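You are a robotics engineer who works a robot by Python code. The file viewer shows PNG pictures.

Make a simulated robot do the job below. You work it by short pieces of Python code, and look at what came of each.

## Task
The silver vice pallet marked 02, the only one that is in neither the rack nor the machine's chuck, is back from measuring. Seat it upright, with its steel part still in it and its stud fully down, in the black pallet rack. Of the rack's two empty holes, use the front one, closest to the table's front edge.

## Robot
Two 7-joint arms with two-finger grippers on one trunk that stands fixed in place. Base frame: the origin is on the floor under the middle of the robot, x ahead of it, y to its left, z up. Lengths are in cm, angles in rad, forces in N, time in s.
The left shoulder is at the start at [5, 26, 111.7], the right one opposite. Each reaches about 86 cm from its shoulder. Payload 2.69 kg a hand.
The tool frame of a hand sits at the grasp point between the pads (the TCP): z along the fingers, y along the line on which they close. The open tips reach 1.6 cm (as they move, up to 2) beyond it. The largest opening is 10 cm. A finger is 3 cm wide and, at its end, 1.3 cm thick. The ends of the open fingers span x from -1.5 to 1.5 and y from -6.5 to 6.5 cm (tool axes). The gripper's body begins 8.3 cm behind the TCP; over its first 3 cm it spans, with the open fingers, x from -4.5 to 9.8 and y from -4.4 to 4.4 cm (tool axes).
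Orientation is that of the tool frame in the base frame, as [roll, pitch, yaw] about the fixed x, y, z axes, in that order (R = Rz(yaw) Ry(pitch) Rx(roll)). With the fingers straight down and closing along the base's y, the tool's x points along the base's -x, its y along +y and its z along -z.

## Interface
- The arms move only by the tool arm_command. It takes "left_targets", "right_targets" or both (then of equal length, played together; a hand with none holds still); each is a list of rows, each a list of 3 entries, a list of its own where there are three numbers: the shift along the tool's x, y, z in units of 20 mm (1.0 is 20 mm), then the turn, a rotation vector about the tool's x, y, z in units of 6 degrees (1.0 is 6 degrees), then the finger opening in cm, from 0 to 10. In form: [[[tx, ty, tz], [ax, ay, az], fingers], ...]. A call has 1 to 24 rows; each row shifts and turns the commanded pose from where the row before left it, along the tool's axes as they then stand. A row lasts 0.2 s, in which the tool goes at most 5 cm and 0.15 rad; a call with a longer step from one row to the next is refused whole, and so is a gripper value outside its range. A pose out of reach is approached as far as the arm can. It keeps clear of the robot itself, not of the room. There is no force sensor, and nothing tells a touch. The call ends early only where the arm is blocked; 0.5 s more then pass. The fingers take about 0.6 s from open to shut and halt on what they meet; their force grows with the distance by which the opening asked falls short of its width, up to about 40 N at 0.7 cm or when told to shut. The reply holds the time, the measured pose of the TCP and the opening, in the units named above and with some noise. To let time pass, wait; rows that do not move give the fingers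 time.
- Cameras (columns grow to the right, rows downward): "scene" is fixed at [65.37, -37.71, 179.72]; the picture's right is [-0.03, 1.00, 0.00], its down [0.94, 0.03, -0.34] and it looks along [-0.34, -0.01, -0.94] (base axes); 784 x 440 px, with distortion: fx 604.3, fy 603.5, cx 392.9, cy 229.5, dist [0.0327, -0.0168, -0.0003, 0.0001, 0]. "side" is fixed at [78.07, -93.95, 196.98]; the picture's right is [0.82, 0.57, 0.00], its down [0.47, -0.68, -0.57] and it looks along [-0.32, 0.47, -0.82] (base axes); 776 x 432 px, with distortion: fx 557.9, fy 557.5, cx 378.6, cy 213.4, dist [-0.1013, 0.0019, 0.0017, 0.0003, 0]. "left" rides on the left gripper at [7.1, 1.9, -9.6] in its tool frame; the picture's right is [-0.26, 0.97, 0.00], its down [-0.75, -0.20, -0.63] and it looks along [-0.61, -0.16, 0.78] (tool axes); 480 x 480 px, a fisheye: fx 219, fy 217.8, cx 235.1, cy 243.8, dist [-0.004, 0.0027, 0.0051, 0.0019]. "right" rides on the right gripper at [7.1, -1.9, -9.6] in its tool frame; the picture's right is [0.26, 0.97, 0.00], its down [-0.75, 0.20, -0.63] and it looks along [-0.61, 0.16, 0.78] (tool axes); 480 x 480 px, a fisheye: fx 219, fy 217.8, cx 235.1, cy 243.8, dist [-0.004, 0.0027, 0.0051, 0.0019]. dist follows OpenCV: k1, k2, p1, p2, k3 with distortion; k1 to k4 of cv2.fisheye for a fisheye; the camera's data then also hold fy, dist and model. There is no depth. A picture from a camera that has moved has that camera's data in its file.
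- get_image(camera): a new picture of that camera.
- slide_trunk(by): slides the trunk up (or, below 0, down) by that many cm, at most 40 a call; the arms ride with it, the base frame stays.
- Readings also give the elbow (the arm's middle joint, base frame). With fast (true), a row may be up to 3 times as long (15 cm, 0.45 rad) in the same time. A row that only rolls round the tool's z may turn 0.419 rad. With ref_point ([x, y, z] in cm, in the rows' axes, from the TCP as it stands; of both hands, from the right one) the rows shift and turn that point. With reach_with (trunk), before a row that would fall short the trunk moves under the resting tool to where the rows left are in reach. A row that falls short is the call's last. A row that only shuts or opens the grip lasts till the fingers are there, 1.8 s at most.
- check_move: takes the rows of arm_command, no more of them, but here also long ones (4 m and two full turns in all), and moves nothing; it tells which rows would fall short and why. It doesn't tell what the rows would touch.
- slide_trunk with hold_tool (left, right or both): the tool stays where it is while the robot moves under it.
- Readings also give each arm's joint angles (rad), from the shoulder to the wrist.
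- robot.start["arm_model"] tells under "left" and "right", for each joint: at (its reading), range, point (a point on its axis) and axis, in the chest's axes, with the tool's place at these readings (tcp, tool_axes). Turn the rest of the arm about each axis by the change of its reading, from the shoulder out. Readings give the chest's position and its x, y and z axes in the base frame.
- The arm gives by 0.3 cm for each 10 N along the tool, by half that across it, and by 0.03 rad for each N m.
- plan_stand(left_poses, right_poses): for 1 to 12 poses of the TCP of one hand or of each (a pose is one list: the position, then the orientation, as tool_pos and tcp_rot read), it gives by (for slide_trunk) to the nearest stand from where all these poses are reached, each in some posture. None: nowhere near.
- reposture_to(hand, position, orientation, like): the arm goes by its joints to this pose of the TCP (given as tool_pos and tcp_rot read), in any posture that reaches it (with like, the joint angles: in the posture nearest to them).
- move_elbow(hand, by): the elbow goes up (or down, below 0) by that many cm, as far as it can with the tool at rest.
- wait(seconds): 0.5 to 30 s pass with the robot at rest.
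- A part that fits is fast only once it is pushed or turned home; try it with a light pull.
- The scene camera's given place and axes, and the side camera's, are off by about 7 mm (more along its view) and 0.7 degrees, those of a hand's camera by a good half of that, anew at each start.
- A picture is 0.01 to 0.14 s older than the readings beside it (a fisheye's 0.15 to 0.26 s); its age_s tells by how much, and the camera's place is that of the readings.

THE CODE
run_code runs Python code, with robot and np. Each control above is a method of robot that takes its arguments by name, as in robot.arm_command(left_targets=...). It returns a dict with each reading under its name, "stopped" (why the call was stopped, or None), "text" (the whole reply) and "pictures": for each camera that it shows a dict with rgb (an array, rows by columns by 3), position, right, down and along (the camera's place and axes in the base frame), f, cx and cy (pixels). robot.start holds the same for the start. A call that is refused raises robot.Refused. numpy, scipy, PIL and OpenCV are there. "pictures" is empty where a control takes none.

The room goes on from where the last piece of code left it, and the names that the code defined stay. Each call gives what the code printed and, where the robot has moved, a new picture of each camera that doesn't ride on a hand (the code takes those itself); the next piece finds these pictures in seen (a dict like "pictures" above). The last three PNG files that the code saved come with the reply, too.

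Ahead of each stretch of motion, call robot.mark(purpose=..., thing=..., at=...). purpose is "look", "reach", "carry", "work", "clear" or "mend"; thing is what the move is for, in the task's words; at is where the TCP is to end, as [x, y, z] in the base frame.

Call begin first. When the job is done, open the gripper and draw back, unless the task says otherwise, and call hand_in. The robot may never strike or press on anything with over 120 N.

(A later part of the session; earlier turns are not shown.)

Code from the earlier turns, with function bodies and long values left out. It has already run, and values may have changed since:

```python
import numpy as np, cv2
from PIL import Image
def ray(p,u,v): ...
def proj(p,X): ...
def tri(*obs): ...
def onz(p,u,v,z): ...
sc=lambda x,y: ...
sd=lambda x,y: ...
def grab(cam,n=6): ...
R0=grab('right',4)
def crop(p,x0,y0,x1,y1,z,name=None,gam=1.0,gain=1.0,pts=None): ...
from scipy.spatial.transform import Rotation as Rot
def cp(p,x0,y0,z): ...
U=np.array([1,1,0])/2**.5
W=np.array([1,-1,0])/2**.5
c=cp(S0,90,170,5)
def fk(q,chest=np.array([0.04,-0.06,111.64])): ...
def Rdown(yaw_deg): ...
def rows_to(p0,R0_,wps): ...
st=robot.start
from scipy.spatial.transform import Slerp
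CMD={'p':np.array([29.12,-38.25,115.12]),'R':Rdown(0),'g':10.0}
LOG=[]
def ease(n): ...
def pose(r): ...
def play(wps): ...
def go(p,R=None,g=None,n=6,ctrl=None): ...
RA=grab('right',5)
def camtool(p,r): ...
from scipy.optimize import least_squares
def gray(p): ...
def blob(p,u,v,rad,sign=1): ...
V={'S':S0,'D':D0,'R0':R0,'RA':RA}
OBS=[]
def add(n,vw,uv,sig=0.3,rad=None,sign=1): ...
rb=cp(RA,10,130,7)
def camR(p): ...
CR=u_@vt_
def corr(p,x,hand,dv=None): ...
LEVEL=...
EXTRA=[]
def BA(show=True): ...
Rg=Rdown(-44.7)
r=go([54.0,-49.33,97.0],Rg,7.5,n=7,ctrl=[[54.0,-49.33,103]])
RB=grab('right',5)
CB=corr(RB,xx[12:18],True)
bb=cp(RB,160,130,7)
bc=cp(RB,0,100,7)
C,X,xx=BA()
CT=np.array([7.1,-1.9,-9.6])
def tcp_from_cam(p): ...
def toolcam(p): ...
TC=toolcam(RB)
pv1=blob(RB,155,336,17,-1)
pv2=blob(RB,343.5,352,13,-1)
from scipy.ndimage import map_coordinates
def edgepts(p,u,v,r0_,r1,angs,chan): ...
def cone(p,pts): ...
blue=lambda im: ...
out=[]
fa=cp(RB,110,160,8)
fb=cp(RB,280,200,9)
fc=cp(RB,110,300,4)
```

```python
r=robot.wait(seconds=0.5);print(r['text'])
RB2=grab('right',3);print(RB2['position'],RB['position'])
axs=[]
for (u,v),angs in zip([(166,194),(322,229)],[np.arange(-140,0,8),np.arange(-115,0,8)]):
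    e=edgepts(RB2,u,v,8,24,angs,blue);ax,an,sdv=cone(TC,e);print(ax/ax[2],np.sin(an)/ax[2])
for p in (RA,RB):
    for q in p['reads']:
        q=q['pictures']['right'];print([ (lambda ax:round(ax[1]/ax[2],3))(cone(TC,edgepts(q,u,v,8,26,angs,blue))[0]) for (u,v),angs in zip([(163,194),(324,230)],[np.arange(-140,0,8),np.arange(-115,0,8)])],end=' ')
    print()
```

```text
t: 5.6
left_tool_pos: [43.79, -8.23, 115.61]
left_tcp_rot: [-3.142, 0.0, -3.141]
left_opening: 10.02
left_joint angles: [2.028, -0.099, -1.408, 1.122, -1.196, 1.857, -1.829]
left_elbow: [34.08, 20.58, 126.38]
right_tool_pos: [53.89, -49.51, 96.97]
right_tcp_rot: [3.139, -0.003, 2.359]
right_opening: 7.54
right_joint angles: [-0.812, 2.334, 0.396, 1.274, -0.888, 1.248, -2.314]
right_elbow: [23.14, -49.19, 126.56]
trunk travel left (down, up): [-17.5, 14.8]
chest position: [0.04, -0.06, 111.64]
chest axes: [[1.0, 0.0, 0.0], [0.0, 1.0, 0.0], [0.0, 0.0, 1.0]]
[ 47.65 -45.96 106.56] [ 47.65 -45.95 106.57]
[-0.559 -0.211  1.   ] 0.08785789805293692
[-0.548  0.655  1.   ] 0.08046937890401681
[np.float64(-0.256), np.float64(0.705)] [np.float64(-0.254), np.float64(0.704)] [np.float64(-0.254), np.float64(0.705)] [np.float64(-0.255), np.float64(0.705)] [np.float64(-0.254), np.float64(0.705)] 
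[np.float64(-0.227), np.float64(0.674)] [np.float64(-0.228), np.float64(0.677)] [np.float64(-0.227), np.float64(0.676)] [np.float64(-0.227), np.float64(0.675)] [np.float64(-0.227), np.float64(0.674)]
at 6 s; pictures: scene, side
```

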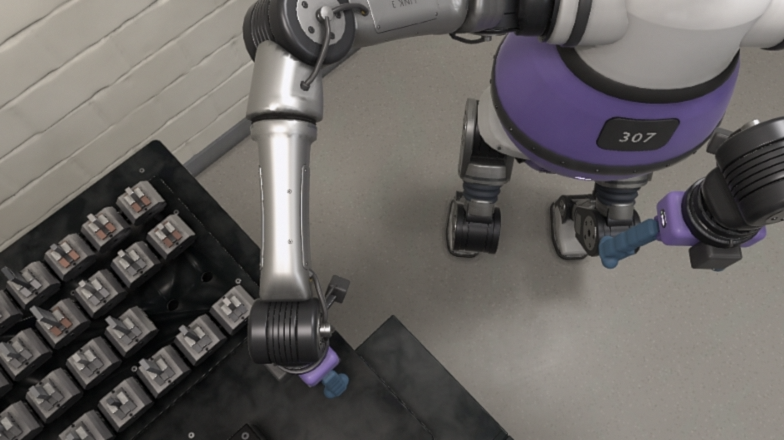

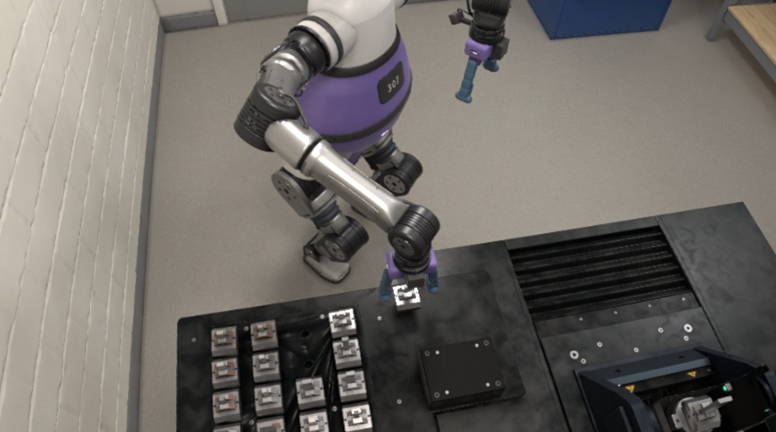

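```python
for n,rad,sg in [('K1',5,1),('Pd1',4,-1),('Pd2',3.2,-1),('B2',3.8,1)]:
    o=[o for o in OBS if o[0]==n and o[1]=='RB'][0];print(n,np.array(blob(RB,o[2],o[3],rad,sg)),np.array(blob(RB2,o[2],o[3],rad,sg)))
CTRUE=np.array([6.92,-2.38,-9.65])
OBS[:]=[o for o in OBS if not(o[0]=='Nd1' and o[1]=='D')]
C,X,xx=BA(False)
def intool(Ck,P_):
    Rt=camR(Ck)@(Rot.from_rotvec(xx[15:18]).as_matrix()@CR).T
    return (np.atleast_2d(P_)-Ck['position'])@Rt+CTRUE,Rt
for n in ['Pd1','Pd2','c1','c2','c3','c4','e1','e2','Pt','T1','K1','H1','Nd1','Nd2']: print(n,intool(C['RB'],X[n])[0],X[n])
print(np.degrees(Rot.from_matrix(intool(C['RB'],X['T1'])[1]@Rg.T).as_rotvec()))
```

```text
K1 [ 57.564 160.04 ] [ 57.569 160.038]
Pd1 [209.391 196.418] [209.392 196.405]
Pd2 [266.779 210.162] [266.782 210.147]
B2 [234.002 317.44 ] [233.938 317.351]
Pd1 [[-0.099 -2.341  3.88 ]] [ 52.346 -50.998  93.203]
Pd2 [[-0.125  1.851  3.889]] [ 55.325 -48.048  93.203]
c1 [[ 1.978 -2.649  3.914]] [ 50.658 -49.749  93.177]
c2 [[1.982 2.171 3.921]] [ 54.059 -46.333  93.18 ]
c3 [[-2.232  2.217  3.913]] [ 57.075 -49.276  93.171]
c4 [[-2.248 -2.636  3.901]] [ 53.66  -52.723  93.173]
e1 [[ 2.722 -2.619  4.734]] [ 50.152 -49.199  92.359]
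e2 [[2.751 2.153 4.749]] [ 53.5   -45.799  92.355]
Pt [[-0.106 -0.223  0.186]] [ 53.852 -49.519  96.901]
T1 [[-1.935 -6.15   9.52 ]] [ 50.949 -54.966  87.547]
K1 [[ -0.619 -17.826   6.997]] [ 41.776 -62.315  90.05 ]
H1 [[ -3.593 -21.712   7.156]] [ 41.138 -67.166  89.87 ]
Nd1 [[ -3.611 -16.076   3.676]] [ 45.135 -63.204  93.362]
Nd2 [[ -3.533 -11.823   3.688]] [ 48.083 -60.137  93.361]
[ 0.25   0.073 -0.221]
at 6 s; pictures: none, as the robot has not moved
```

```python
def go(p,R=None,g=None,n=6,ctrl=None,gat=0):
    R=CMD['R'] if R is None else R; g=CMD['g'] if g is None else g
    sl=Slerp([0,1],Rot.from_matrix([CMD['R'],R]))
    pts=[CMD['p']]+[np.array(c,float) for c in (ctrl or [])]+[np.array(p,float)]
    def bez(t):
        q=list(pts)
        while len(q)>1: q=[(1-t)*q[i]+t*q[i+1] for i in range(len(q)-1)]
        return q[0]
    return play([(bez(t),sl(min(t,1)).as_matrix(),g if i>=gat else CMD['g']) for i,t in enumerate(ease(n))])
tgt=CMD['p']+Rg@np.array([-0.12,-0.235,4.9]);print(tgt)
robot.mark(purpose='reach',thing='silver vice pallet 02',at=tgt.tolist())
r=go(tgt,Rg,6.5,n=6,ctrl=[tgt+[0,0,2.5]])
RC=grab('right',5);V['RC']=RC;LC=r
CC=corr(RC,xx[12:18],True)
crop(RC,0,0,480,480,2,'a.png',0.7)
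crop(RC,150,150,340,330,6,'b.png',0.7,pts=proj(CC,[X[n] for n in X]));
```

```text
[ 53.92  -49.581  92.1  ]
stopped None t 7.1 pos [ 53.86 -49.67  92.2 ] err [-0.06  -0.089  0.1  ] roterr(deg) [ 0.227  0.017 -0.139] open 6.55 q [-0.897, 2.321, 0.391, 1.29, -0.904, 1.148, -2.311] chest [0.04, -0.06, 111.64]
at 7 s; pictures: scene, side, a.png, b.png
```

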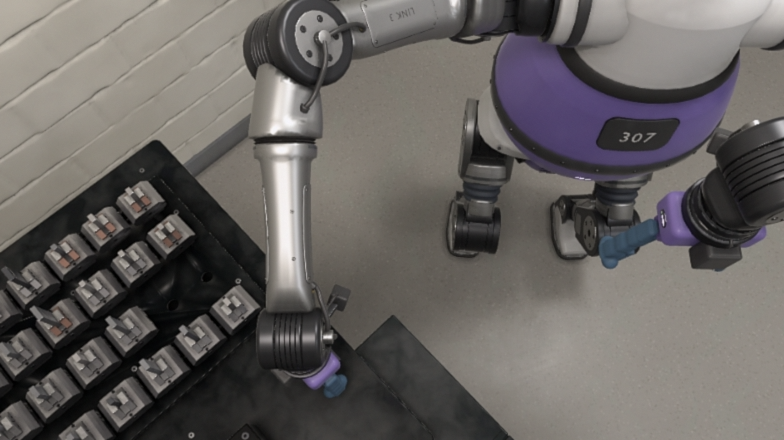

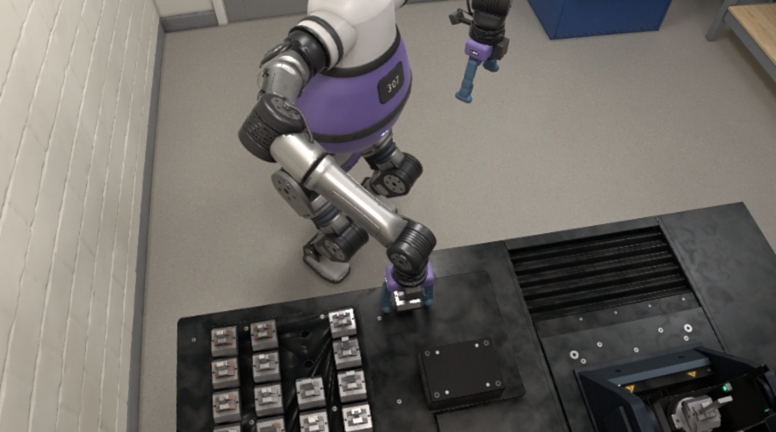

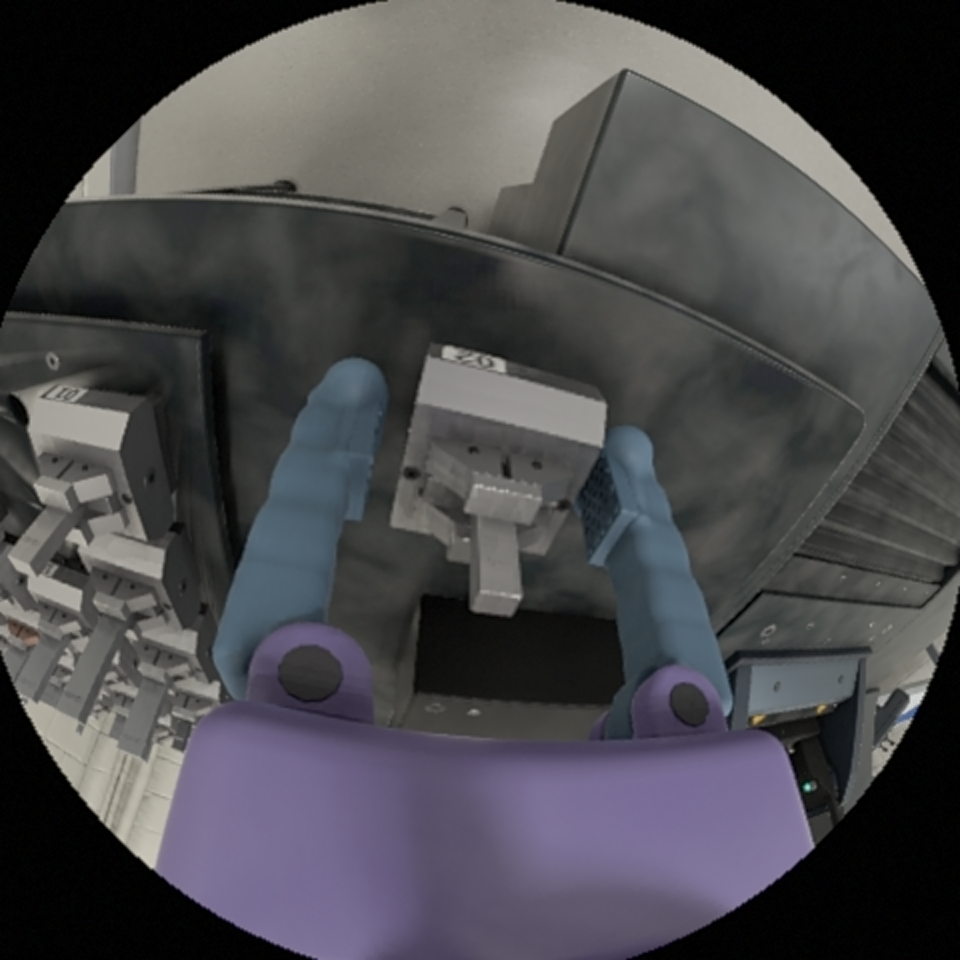

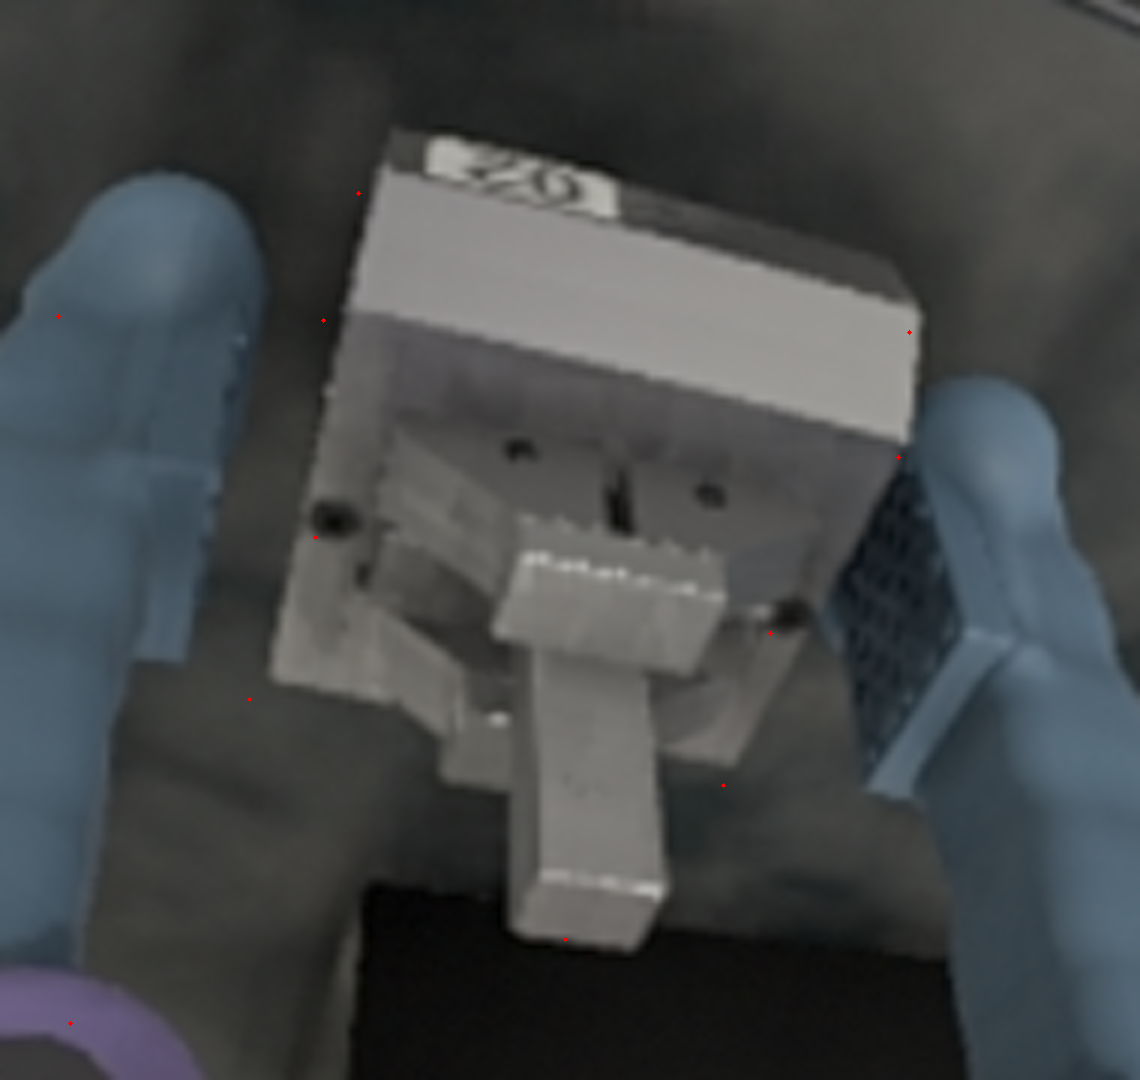

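```python
for k,r_,cm in [('R0',st,[29.12,-38.25,115.12]),('RA',LOG[0],[50.5,-46,107.5]),('RB',LOG[1],[54,-49.33,97]),('RC',LC,tgt)]:
    Rf=fk(r_['right_joint angles'])[1];Rc=tcp_from_cam(V[k])[1]
    print(k,'cam',tcp_from_cam(V[k])[0]-cm,'read',np.array(r_['right_tool_pos'])-cm,'fk',fk(r_['right_joint angles'])[0]-cm,np.degrees(Rot.from_matrix(Rc@Rf.T).as_rotvec()))
cb=cp(RC,150,150,6)
add('Pd1','RC',cb(335,519),.25);add('Pd2','RC',cb(791,612),.4)
for n,q in [('c1',(347,303)),('c2',(908,443)),('c3',(735,767)),('c4',(270,682)),('e1',(382,165)),('e2',(921,309)),('Pt',(588,912))]: add(n,'RC',cb(*q),.5)
add('K1','RC',(26,180),.25,5);add('B1','RC',(217,354),.6);add('B2','RC',(237,356),.6,3.5);add('Nd2','RC',(63,249.5),.3,3.5,-1)
import inspect
def BA(show=True,vs=0.09):
    names=sorted({o[0] for o in OBS if sum(k[0]==o[0] for k in OBS)>1});hv=[k for k in V if k[0]=='R']
    X0=np.array([tri(*[(V[o[1]],o[2],o[3]) for o in OBS if o[0]==n])[0] for n in names])
    ob=[o for o in OBS if o[0] in names]
    def unpack(x):
        C={}
        for k in V:
            if k[0]=='S':C[k]=corr(V[k],x[0:6],False)
            elif k[0]=='D':C[k]=corr(V[k],x[6:12],False)
            else:
                i=hv.index(k);C[k]=corr(V[k],x[12:18],True,x[18+6*i:24+6*i])
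        return C,dict(zip(names,x[18+6*len(hv):].reshape(-1,3)))
    def f(x):
        C,X=unpack(x);res=[]
        for k in V:
            oo=[o for o in ob if o[1]==k]
            if oo:
                res.append(((proj(C[k],[X[o[0]] for o in oo])-np.array([o[2:4] for o in oo]))/np.array([[o[4]] for o in oo])).ravel())
        res+= [x[0:3]/0.6,x[3:6]/0.009,x[6:9]/0.6,x[9:12]/0.009,(x[12:15]-(CTRUE-CT))/0.15,x[15:18]/0.005]
        for i in range(len(hv)): res+=[x[18+6*i:21+6*i]/vs,x[21+6*i:24+6*i]/0.002]
        for g in LEVEL:
            z=np.array([X[n][2] for n in g if n in X])
            if len(z)>1: res.append((z-z.mean())/0.03)
        for e in EXTRA: res.append(np.atleast_1d(e(C,X,x)))
        return np.concatenate(res)
    x0=np.concatenate([np.zeros(18+6*len(hv)),X0.ravel()])
    s_=least_squares(f,x0,loss='soft_l1',f_scale=1.5,x_scale='jac')
    C,X=unpack(s_.x);cov=np.linalg.inv(s_.jac.T@s_.jac);sd_=np.sqrt(np.diag(cov))
    if show:
        print('cost',s_.cost,len(s_.fun)-len(x0))
        for i,n in enumerate(['scene','side','hand']): print(n,s_.x[6*i:6*i+3],np.degrees(s_.x[6*i+3:6*i+6]),'+-',sd_[6*i:6*i+3],np.degrees(sd_[6*i+3:6*i+6]))
        for i,k in enumerate(hv): print(k,s_.x[18+6*i:21+6*i],np.degrees(s_.x[21+6*i:24+6*i]))
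        for n in names:
            print(n,X[n],'u,w %.2f %.2f'%(X[n]@U,X[n]@W),' '.join('%s:%.1f'%(o[1],np.linalg.norm(proj(C[o[1]],X[n])[0]-o[2:4])) for o in ob if o[0]==n))
    return C,X,s_.x
C,X,xx=BA()
for n in ['Pd1','Pd2','c1','c2','c3','c4','e1','e2','Pt','T1','K1','H1','Nd1','Nd2']: print(n,intool(C['RC'],X[n])[0])
for k,r_,cm in [('R0',st,[29.12,-38.25,115.12]),('RA',LOG[0],[50.5,-46,107.5]),('RB',LOG[1],[54,-49.33,97]),('RC',LC,tgt)]:
    Rt=intool(C[k],X['T1'])[1];print(k,C[k]['position']-Rt@CTRUE-cm)
crop(RC,0,150,130,300,7,'a.png',0.6,pts=proj(C['RC'],[X[n] for n in X]));
```

```text
R0 cam [-0.067 -0.213 -0.055] read [0.   0.08 0.08] fk [ 0.051 -0.05  -0.006] [-0.04   0.079 -0.102]
RA cam [-0.018 -0.242  0.051] read [ 0.06 -0.05  0.19] fk [ 0.06  -0.128  0.045] [-0.06   0.06  -0.065]
RB cam [ 0.013 -0.247 -0.05 ] read [-0.12 -0.17 -0.03] fk [ 0.024 -0.089 -0.097] [-0.078  0.021  0.025]
RC cam [-0.007 -0.056  0.047] read [-0.06  -0.089  0.1  ] fk [ 0.05  -0.055  0.013] [-0.054  0.056 -0.107]
cost 22.184528694164037 147
scene [ 0.321 -0.583 -0.203] [ 0.067 -0.128 -0.696] +- [0.318 0.361 0.349] [0.22  0.185 0.234]
side [-0.247  0.148 -0.769] [-0.4   -0.309  0.127] +- [0.45  0.456 0.462] [0.236 0.23  0.228]
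hand [-0.103 -0.428 -0.101] [-0.096 -0.052 -0.131] +- [0.138 0.132 0.152] [0.152 0.159 0.218]
R0 [-0.027 -0.018  0.047] [-0.055 -0.001 -0.033]
RA [-0.011  0.091  0.025] [-0.029 -0.049  0.119]
RB [ 0.01   0.041 -0.11 ] [ 0.052 -0.019 -0.038]
RC [ 0.026 -0.117  0.036] [ 0.023  0.014 -0.009]
B1 [ 64.205 -58.089  93.525] u,w 4.32 86.47 S:0.0 D:0.1 RA:0.4 RB:0.2 RC:1.2
B2 [ 65.703 -56.806  93.533] u,w 6.29 86.63 RA:0.1 D:0.1 RB:0.0 RC:0.1
B3 [ 71.262 -51.265  93.534] u,w 14.14 86.64 RA:0.0 D:0.2 RB:0.1
B4 [ 71.241 -62.357  93.536] u,w 6.28 94.47 RA:0.1 D:0.0 RB:0.2
B5 [ 76.769 -56.815  93.532] u,w 14.11 94.46 RA:0.1 D:0.1 RB:0.1
H1 [ 41.189 -67.32   89.584] u,w -18.48 76.73 S:0.2 D:0.3 RA:0.4 R0:0.5 RB:0.3
H2 [ 45.71  -71.919  89.583] u,w -18.53 83.18 S:0.3 D:0.3 RA:0.2 R0:0.2
K1 [ 41.831 -62.458  89.773] u,w -14.59 73.74 S:0.2 D:0.0 RA:0.1 R0:0.2 RB:0.1 RC:0.1
K2 [ 30.73  -73.471  89.772] u,w -30.22 73.68 D:0.0 RA:0.0 S:0.5 R0:0.2
K3 [ 55.247 -75.936  89.767] u,w -14.63 92.76 S:0.0 D:0.1
Nd1 [ 45.196 -63.367  93.061] u,w -12.85 76.77 S:0.1 RA:0.7
Nd2 [ 48.15  -60.303  93.058] u,w -8.59 76.69 RB:0.1 RA:0.1 S:0.0 RC:0.1
Pd1 [ 52.442 -51.135  92.919] u,w 0.92 73.24 S:0.0 RA:0.1 D:0.1 RB:0.1 RC:0.1
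Pd2 [ 55.436 -48.16   92.912] u,w 5.14 73.25 S:0.1 RA:0.2 D:0.1 RB:0.1 RC:0.6
Pt [ 53.962 -49.672  96.611] u,w 3.03 73.28 S:0.1 RA:0.4 RB:0.1 RC:0.1
T0 [ 22.342 -81.31   87.231] u,w -41.70 73.29 S:0.0 D:0.0
T1 [ 51.034 -55.101  87.231] u,w -2.88 75.05 S:0.0 D:0.0 RA:0.0 RB:0.2
T2 [ 64.138 -67.255  87.228] u,w -2.20 92.91 S:0.1 D:0.1 RA:0.1 R0:0.2 RB:0.2
T3 [ 68.774 -71.601  87.394] u,w -2.00 99.26 R0:0.0 RA:0.0
c1 [ 50.757 -49.884  92.892] u,w 0.62 71.16 S:0.4 D:0.4 RA:0.3 RB:0.1 RC:0.2
c2 [ 54.176 -46.485  92.894] u,w 5.44 71.18 S:0.5 D:0.7 RA:0.4 RB:0.4 RC:0.6
c3 [ 57.18  -49.423  92.88 ] u,w 5.49 75.38 S:0.1 D:0.4 RA:0.7 RB:0.2 RC:0.4
c4 [ 53.766 -52.85   92.884] u,w 0.65 75.39 S:0.0 D:0.4 RA:0.3 RB:0.3 RC:0.3
e1 [ 50.237 -49.332  91.906] u,w 0.64 70.41 S:0.3 RA:0.9 RB:0.5 RC:0.5
e2 [ 53.645 -45.911  91.906] u,w 5.47 70.40 S:0.4 RA:0.3 RB:0.2 RC:0.2
Pd1 [[ 0.008 -2.084 -0.694]]
Pd2 [[-0.015  2.136 -0.675]]
c1 [[ 2.084 -2.387 -0.662]]
c2 [[ 2.06   2.434 -0.65 ]]
c3 [[-2.142  2.472 -0.648]]
c4 [[-2.14  -2.366 -0.666]]
e1 [[ 2.84  -2.365  0.327]]
e2 [[2.839 2.464 0.34 ]]
Pt [[-0.026  0.035 -4.38 ]]
T1 [[-1.809 -5.904  4.978]]
K1 [[ -0.471 -17.603   2.409]]
H1 [[ -3.447 -21.502   2.578]]
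Nd1 [[ -3.487 -15.864  -0.884]]
Nd2 [[ -3.419 -11.61   -0.87 ]]
R0 [-0.169 -0.193  0.041]
RA [-0.033 -0.052  0.134]
RB [ 0.006 -0.111 -0.11 ]
RC [-0.002 -0.079  0.131]
at 7 s; pictures: a.png
```

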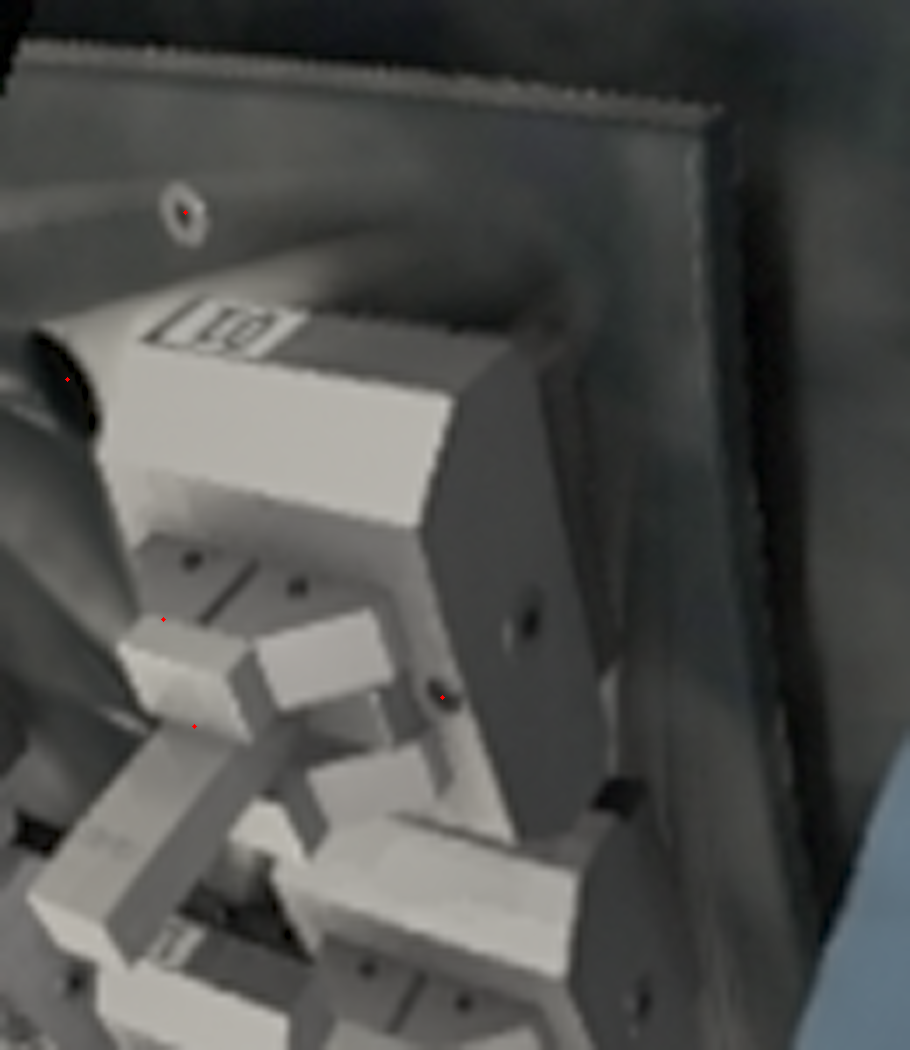

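```python
r=play([(CMD['p'],CMD['R'],g) for g in (5.4,4.7,3.5,3.5)])
RG=grab('right',5);LG=r
crop(RG,150,150,340,330,6,'b.png',0.7,pts=proj(C['RC'],[X[n] for n in X]));
```

```text
stopped None t 8.7 pos [ 53.83 -49.7   92.2 ] err [-0.09  -0.119  0.1  ] roterr(deg) [ 0.227  0.017 -0.139] open 4.37 q [-0.897, 2.32, 0.391, 1.29, -0.904, 1.148, -2.311] chest [0.04, -0.06, 111.64]
at 9 s; pictures: scene, side, b.png
```

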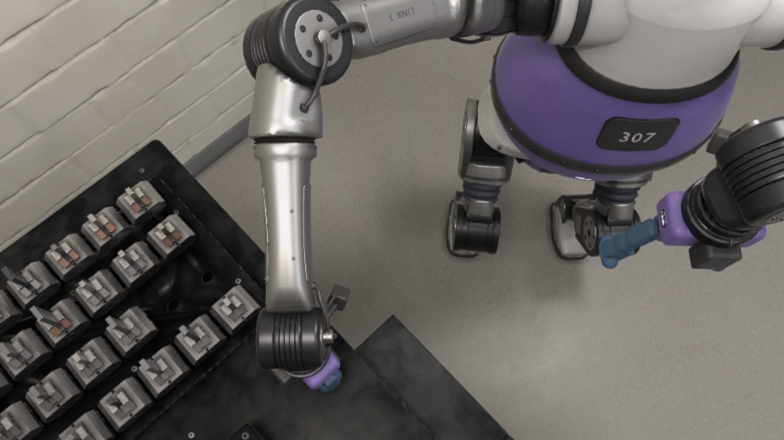

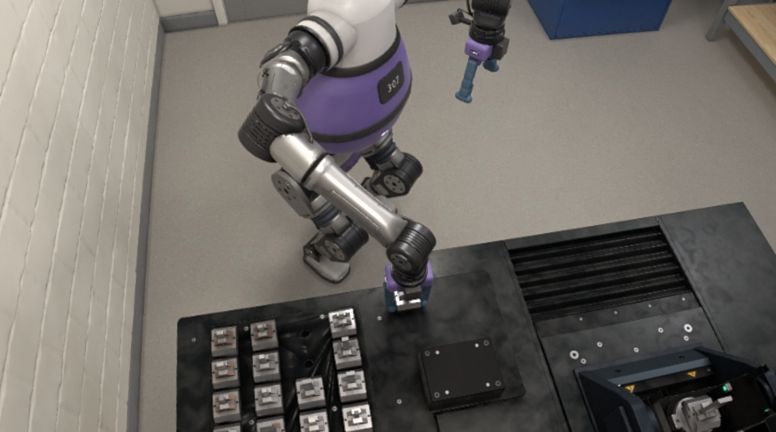

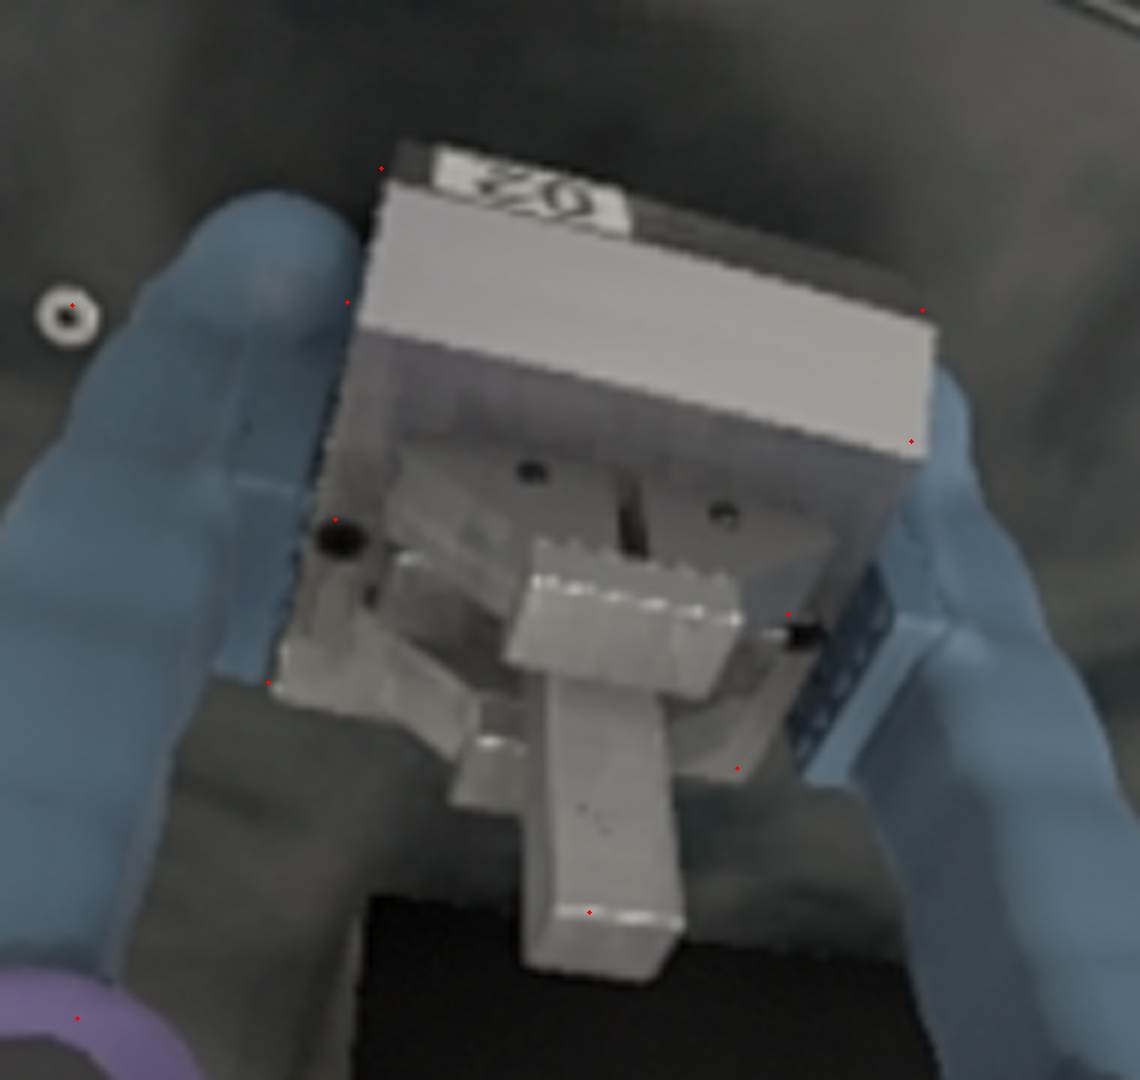

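```python
Rp=Rdown(-45.1)
hov=np.array([41.2,-67.25,102.3])
robot.mark(purpose='carry',thing='silver vice pallet 02',at=[41.2,-67.25,92.3])
r=go(hov,Rp,3.5,n=18,ctrl=[[CMD['p'][0],CMD['p'][1],108],[hov[0],hov[1],108]])
r=robot.wait(seconds=0.5);LH=r;print(r['right_tool_pos'],r['right_opening'])
RH=grab('right',6);V['RH']=RH
CH=corr(RH,xx[12:18],True)
crop(RH,0,0,480,480,2,'a.png',0.7)
crop(RH,150,150,340,330,6,'b.png',0.7)
crop(RH,100,100,340,230,5,'c.png',0.6,pts=proj(CH,[X[n] for n in X]));
```

```text
stopped None t 12.7 pos [ 41.24 -67.26 102.35] err [ 0.04 -0.01  0.05] roterr(deg) [ 0.105 -0.024  0.032] open 4.51 q [-0.326, 1.979, 0.127, 1.196, -1.131, 1.517, -2.648] chest [0.07, -0.1, 111.64]
[41.23, -67.25, 102.35] 4.51
at 13 s; pictures: scene, side, a.png, b.png, c.png
```

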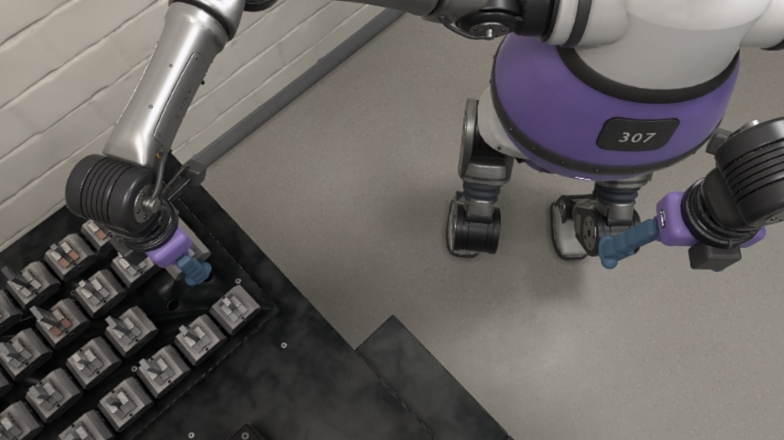

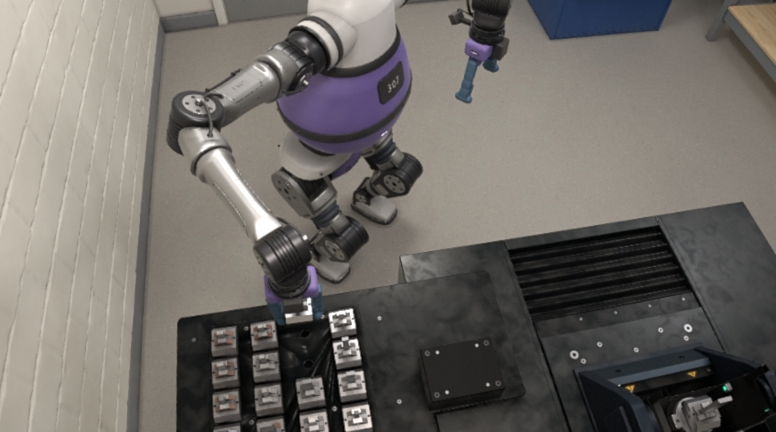

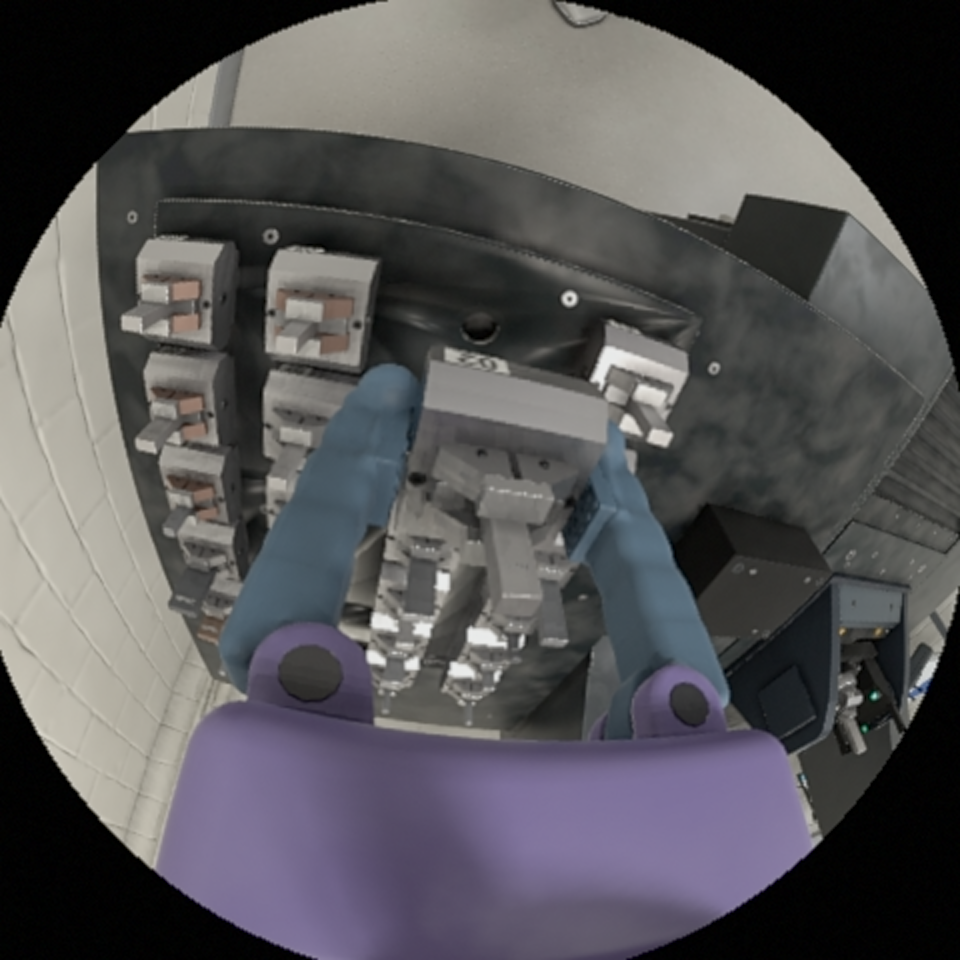

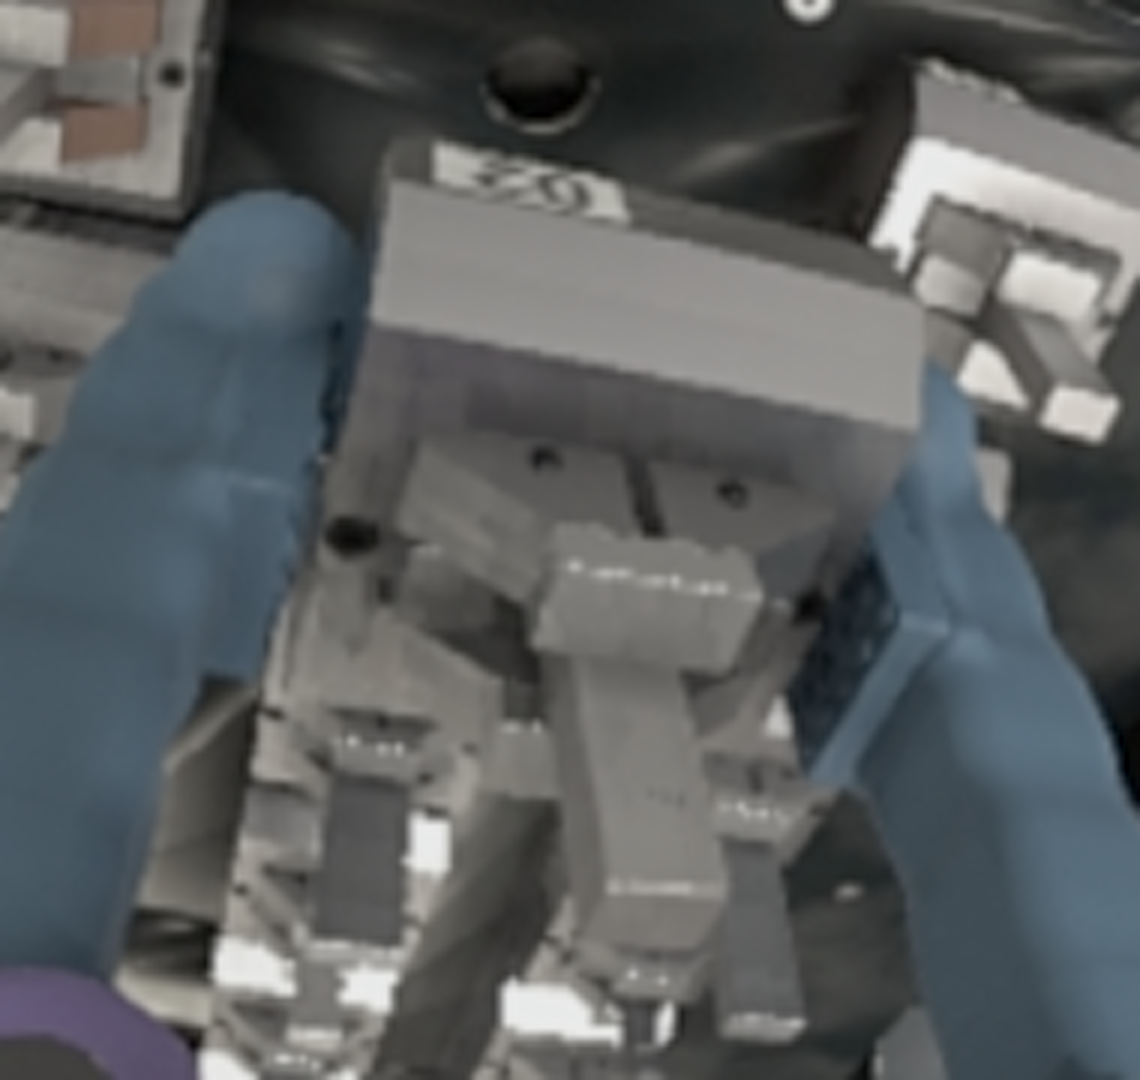

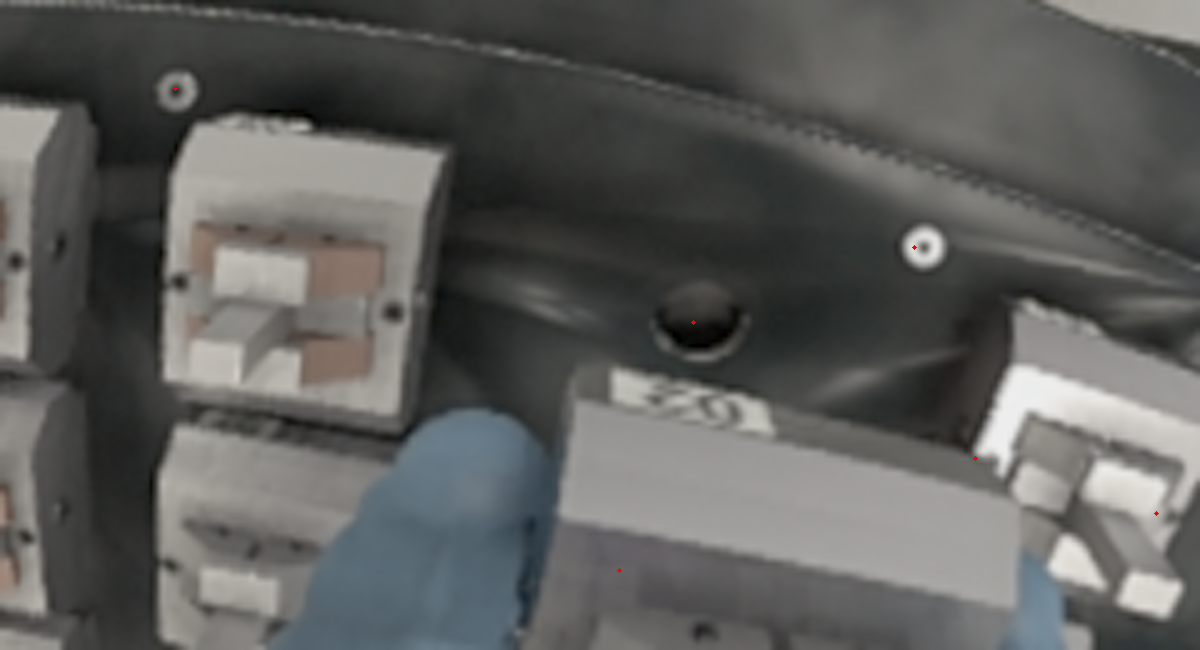

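```python
crop(RC,185,160,315,320,8,'a.png',0.8)
crop(RH,185,160,315,320,8,'b.png',0.8)
crop(RB,195,145,290,245,12,'c.png',0.8);
```

```text
at 13 s; pictures: a.png, b.png, c.png
```

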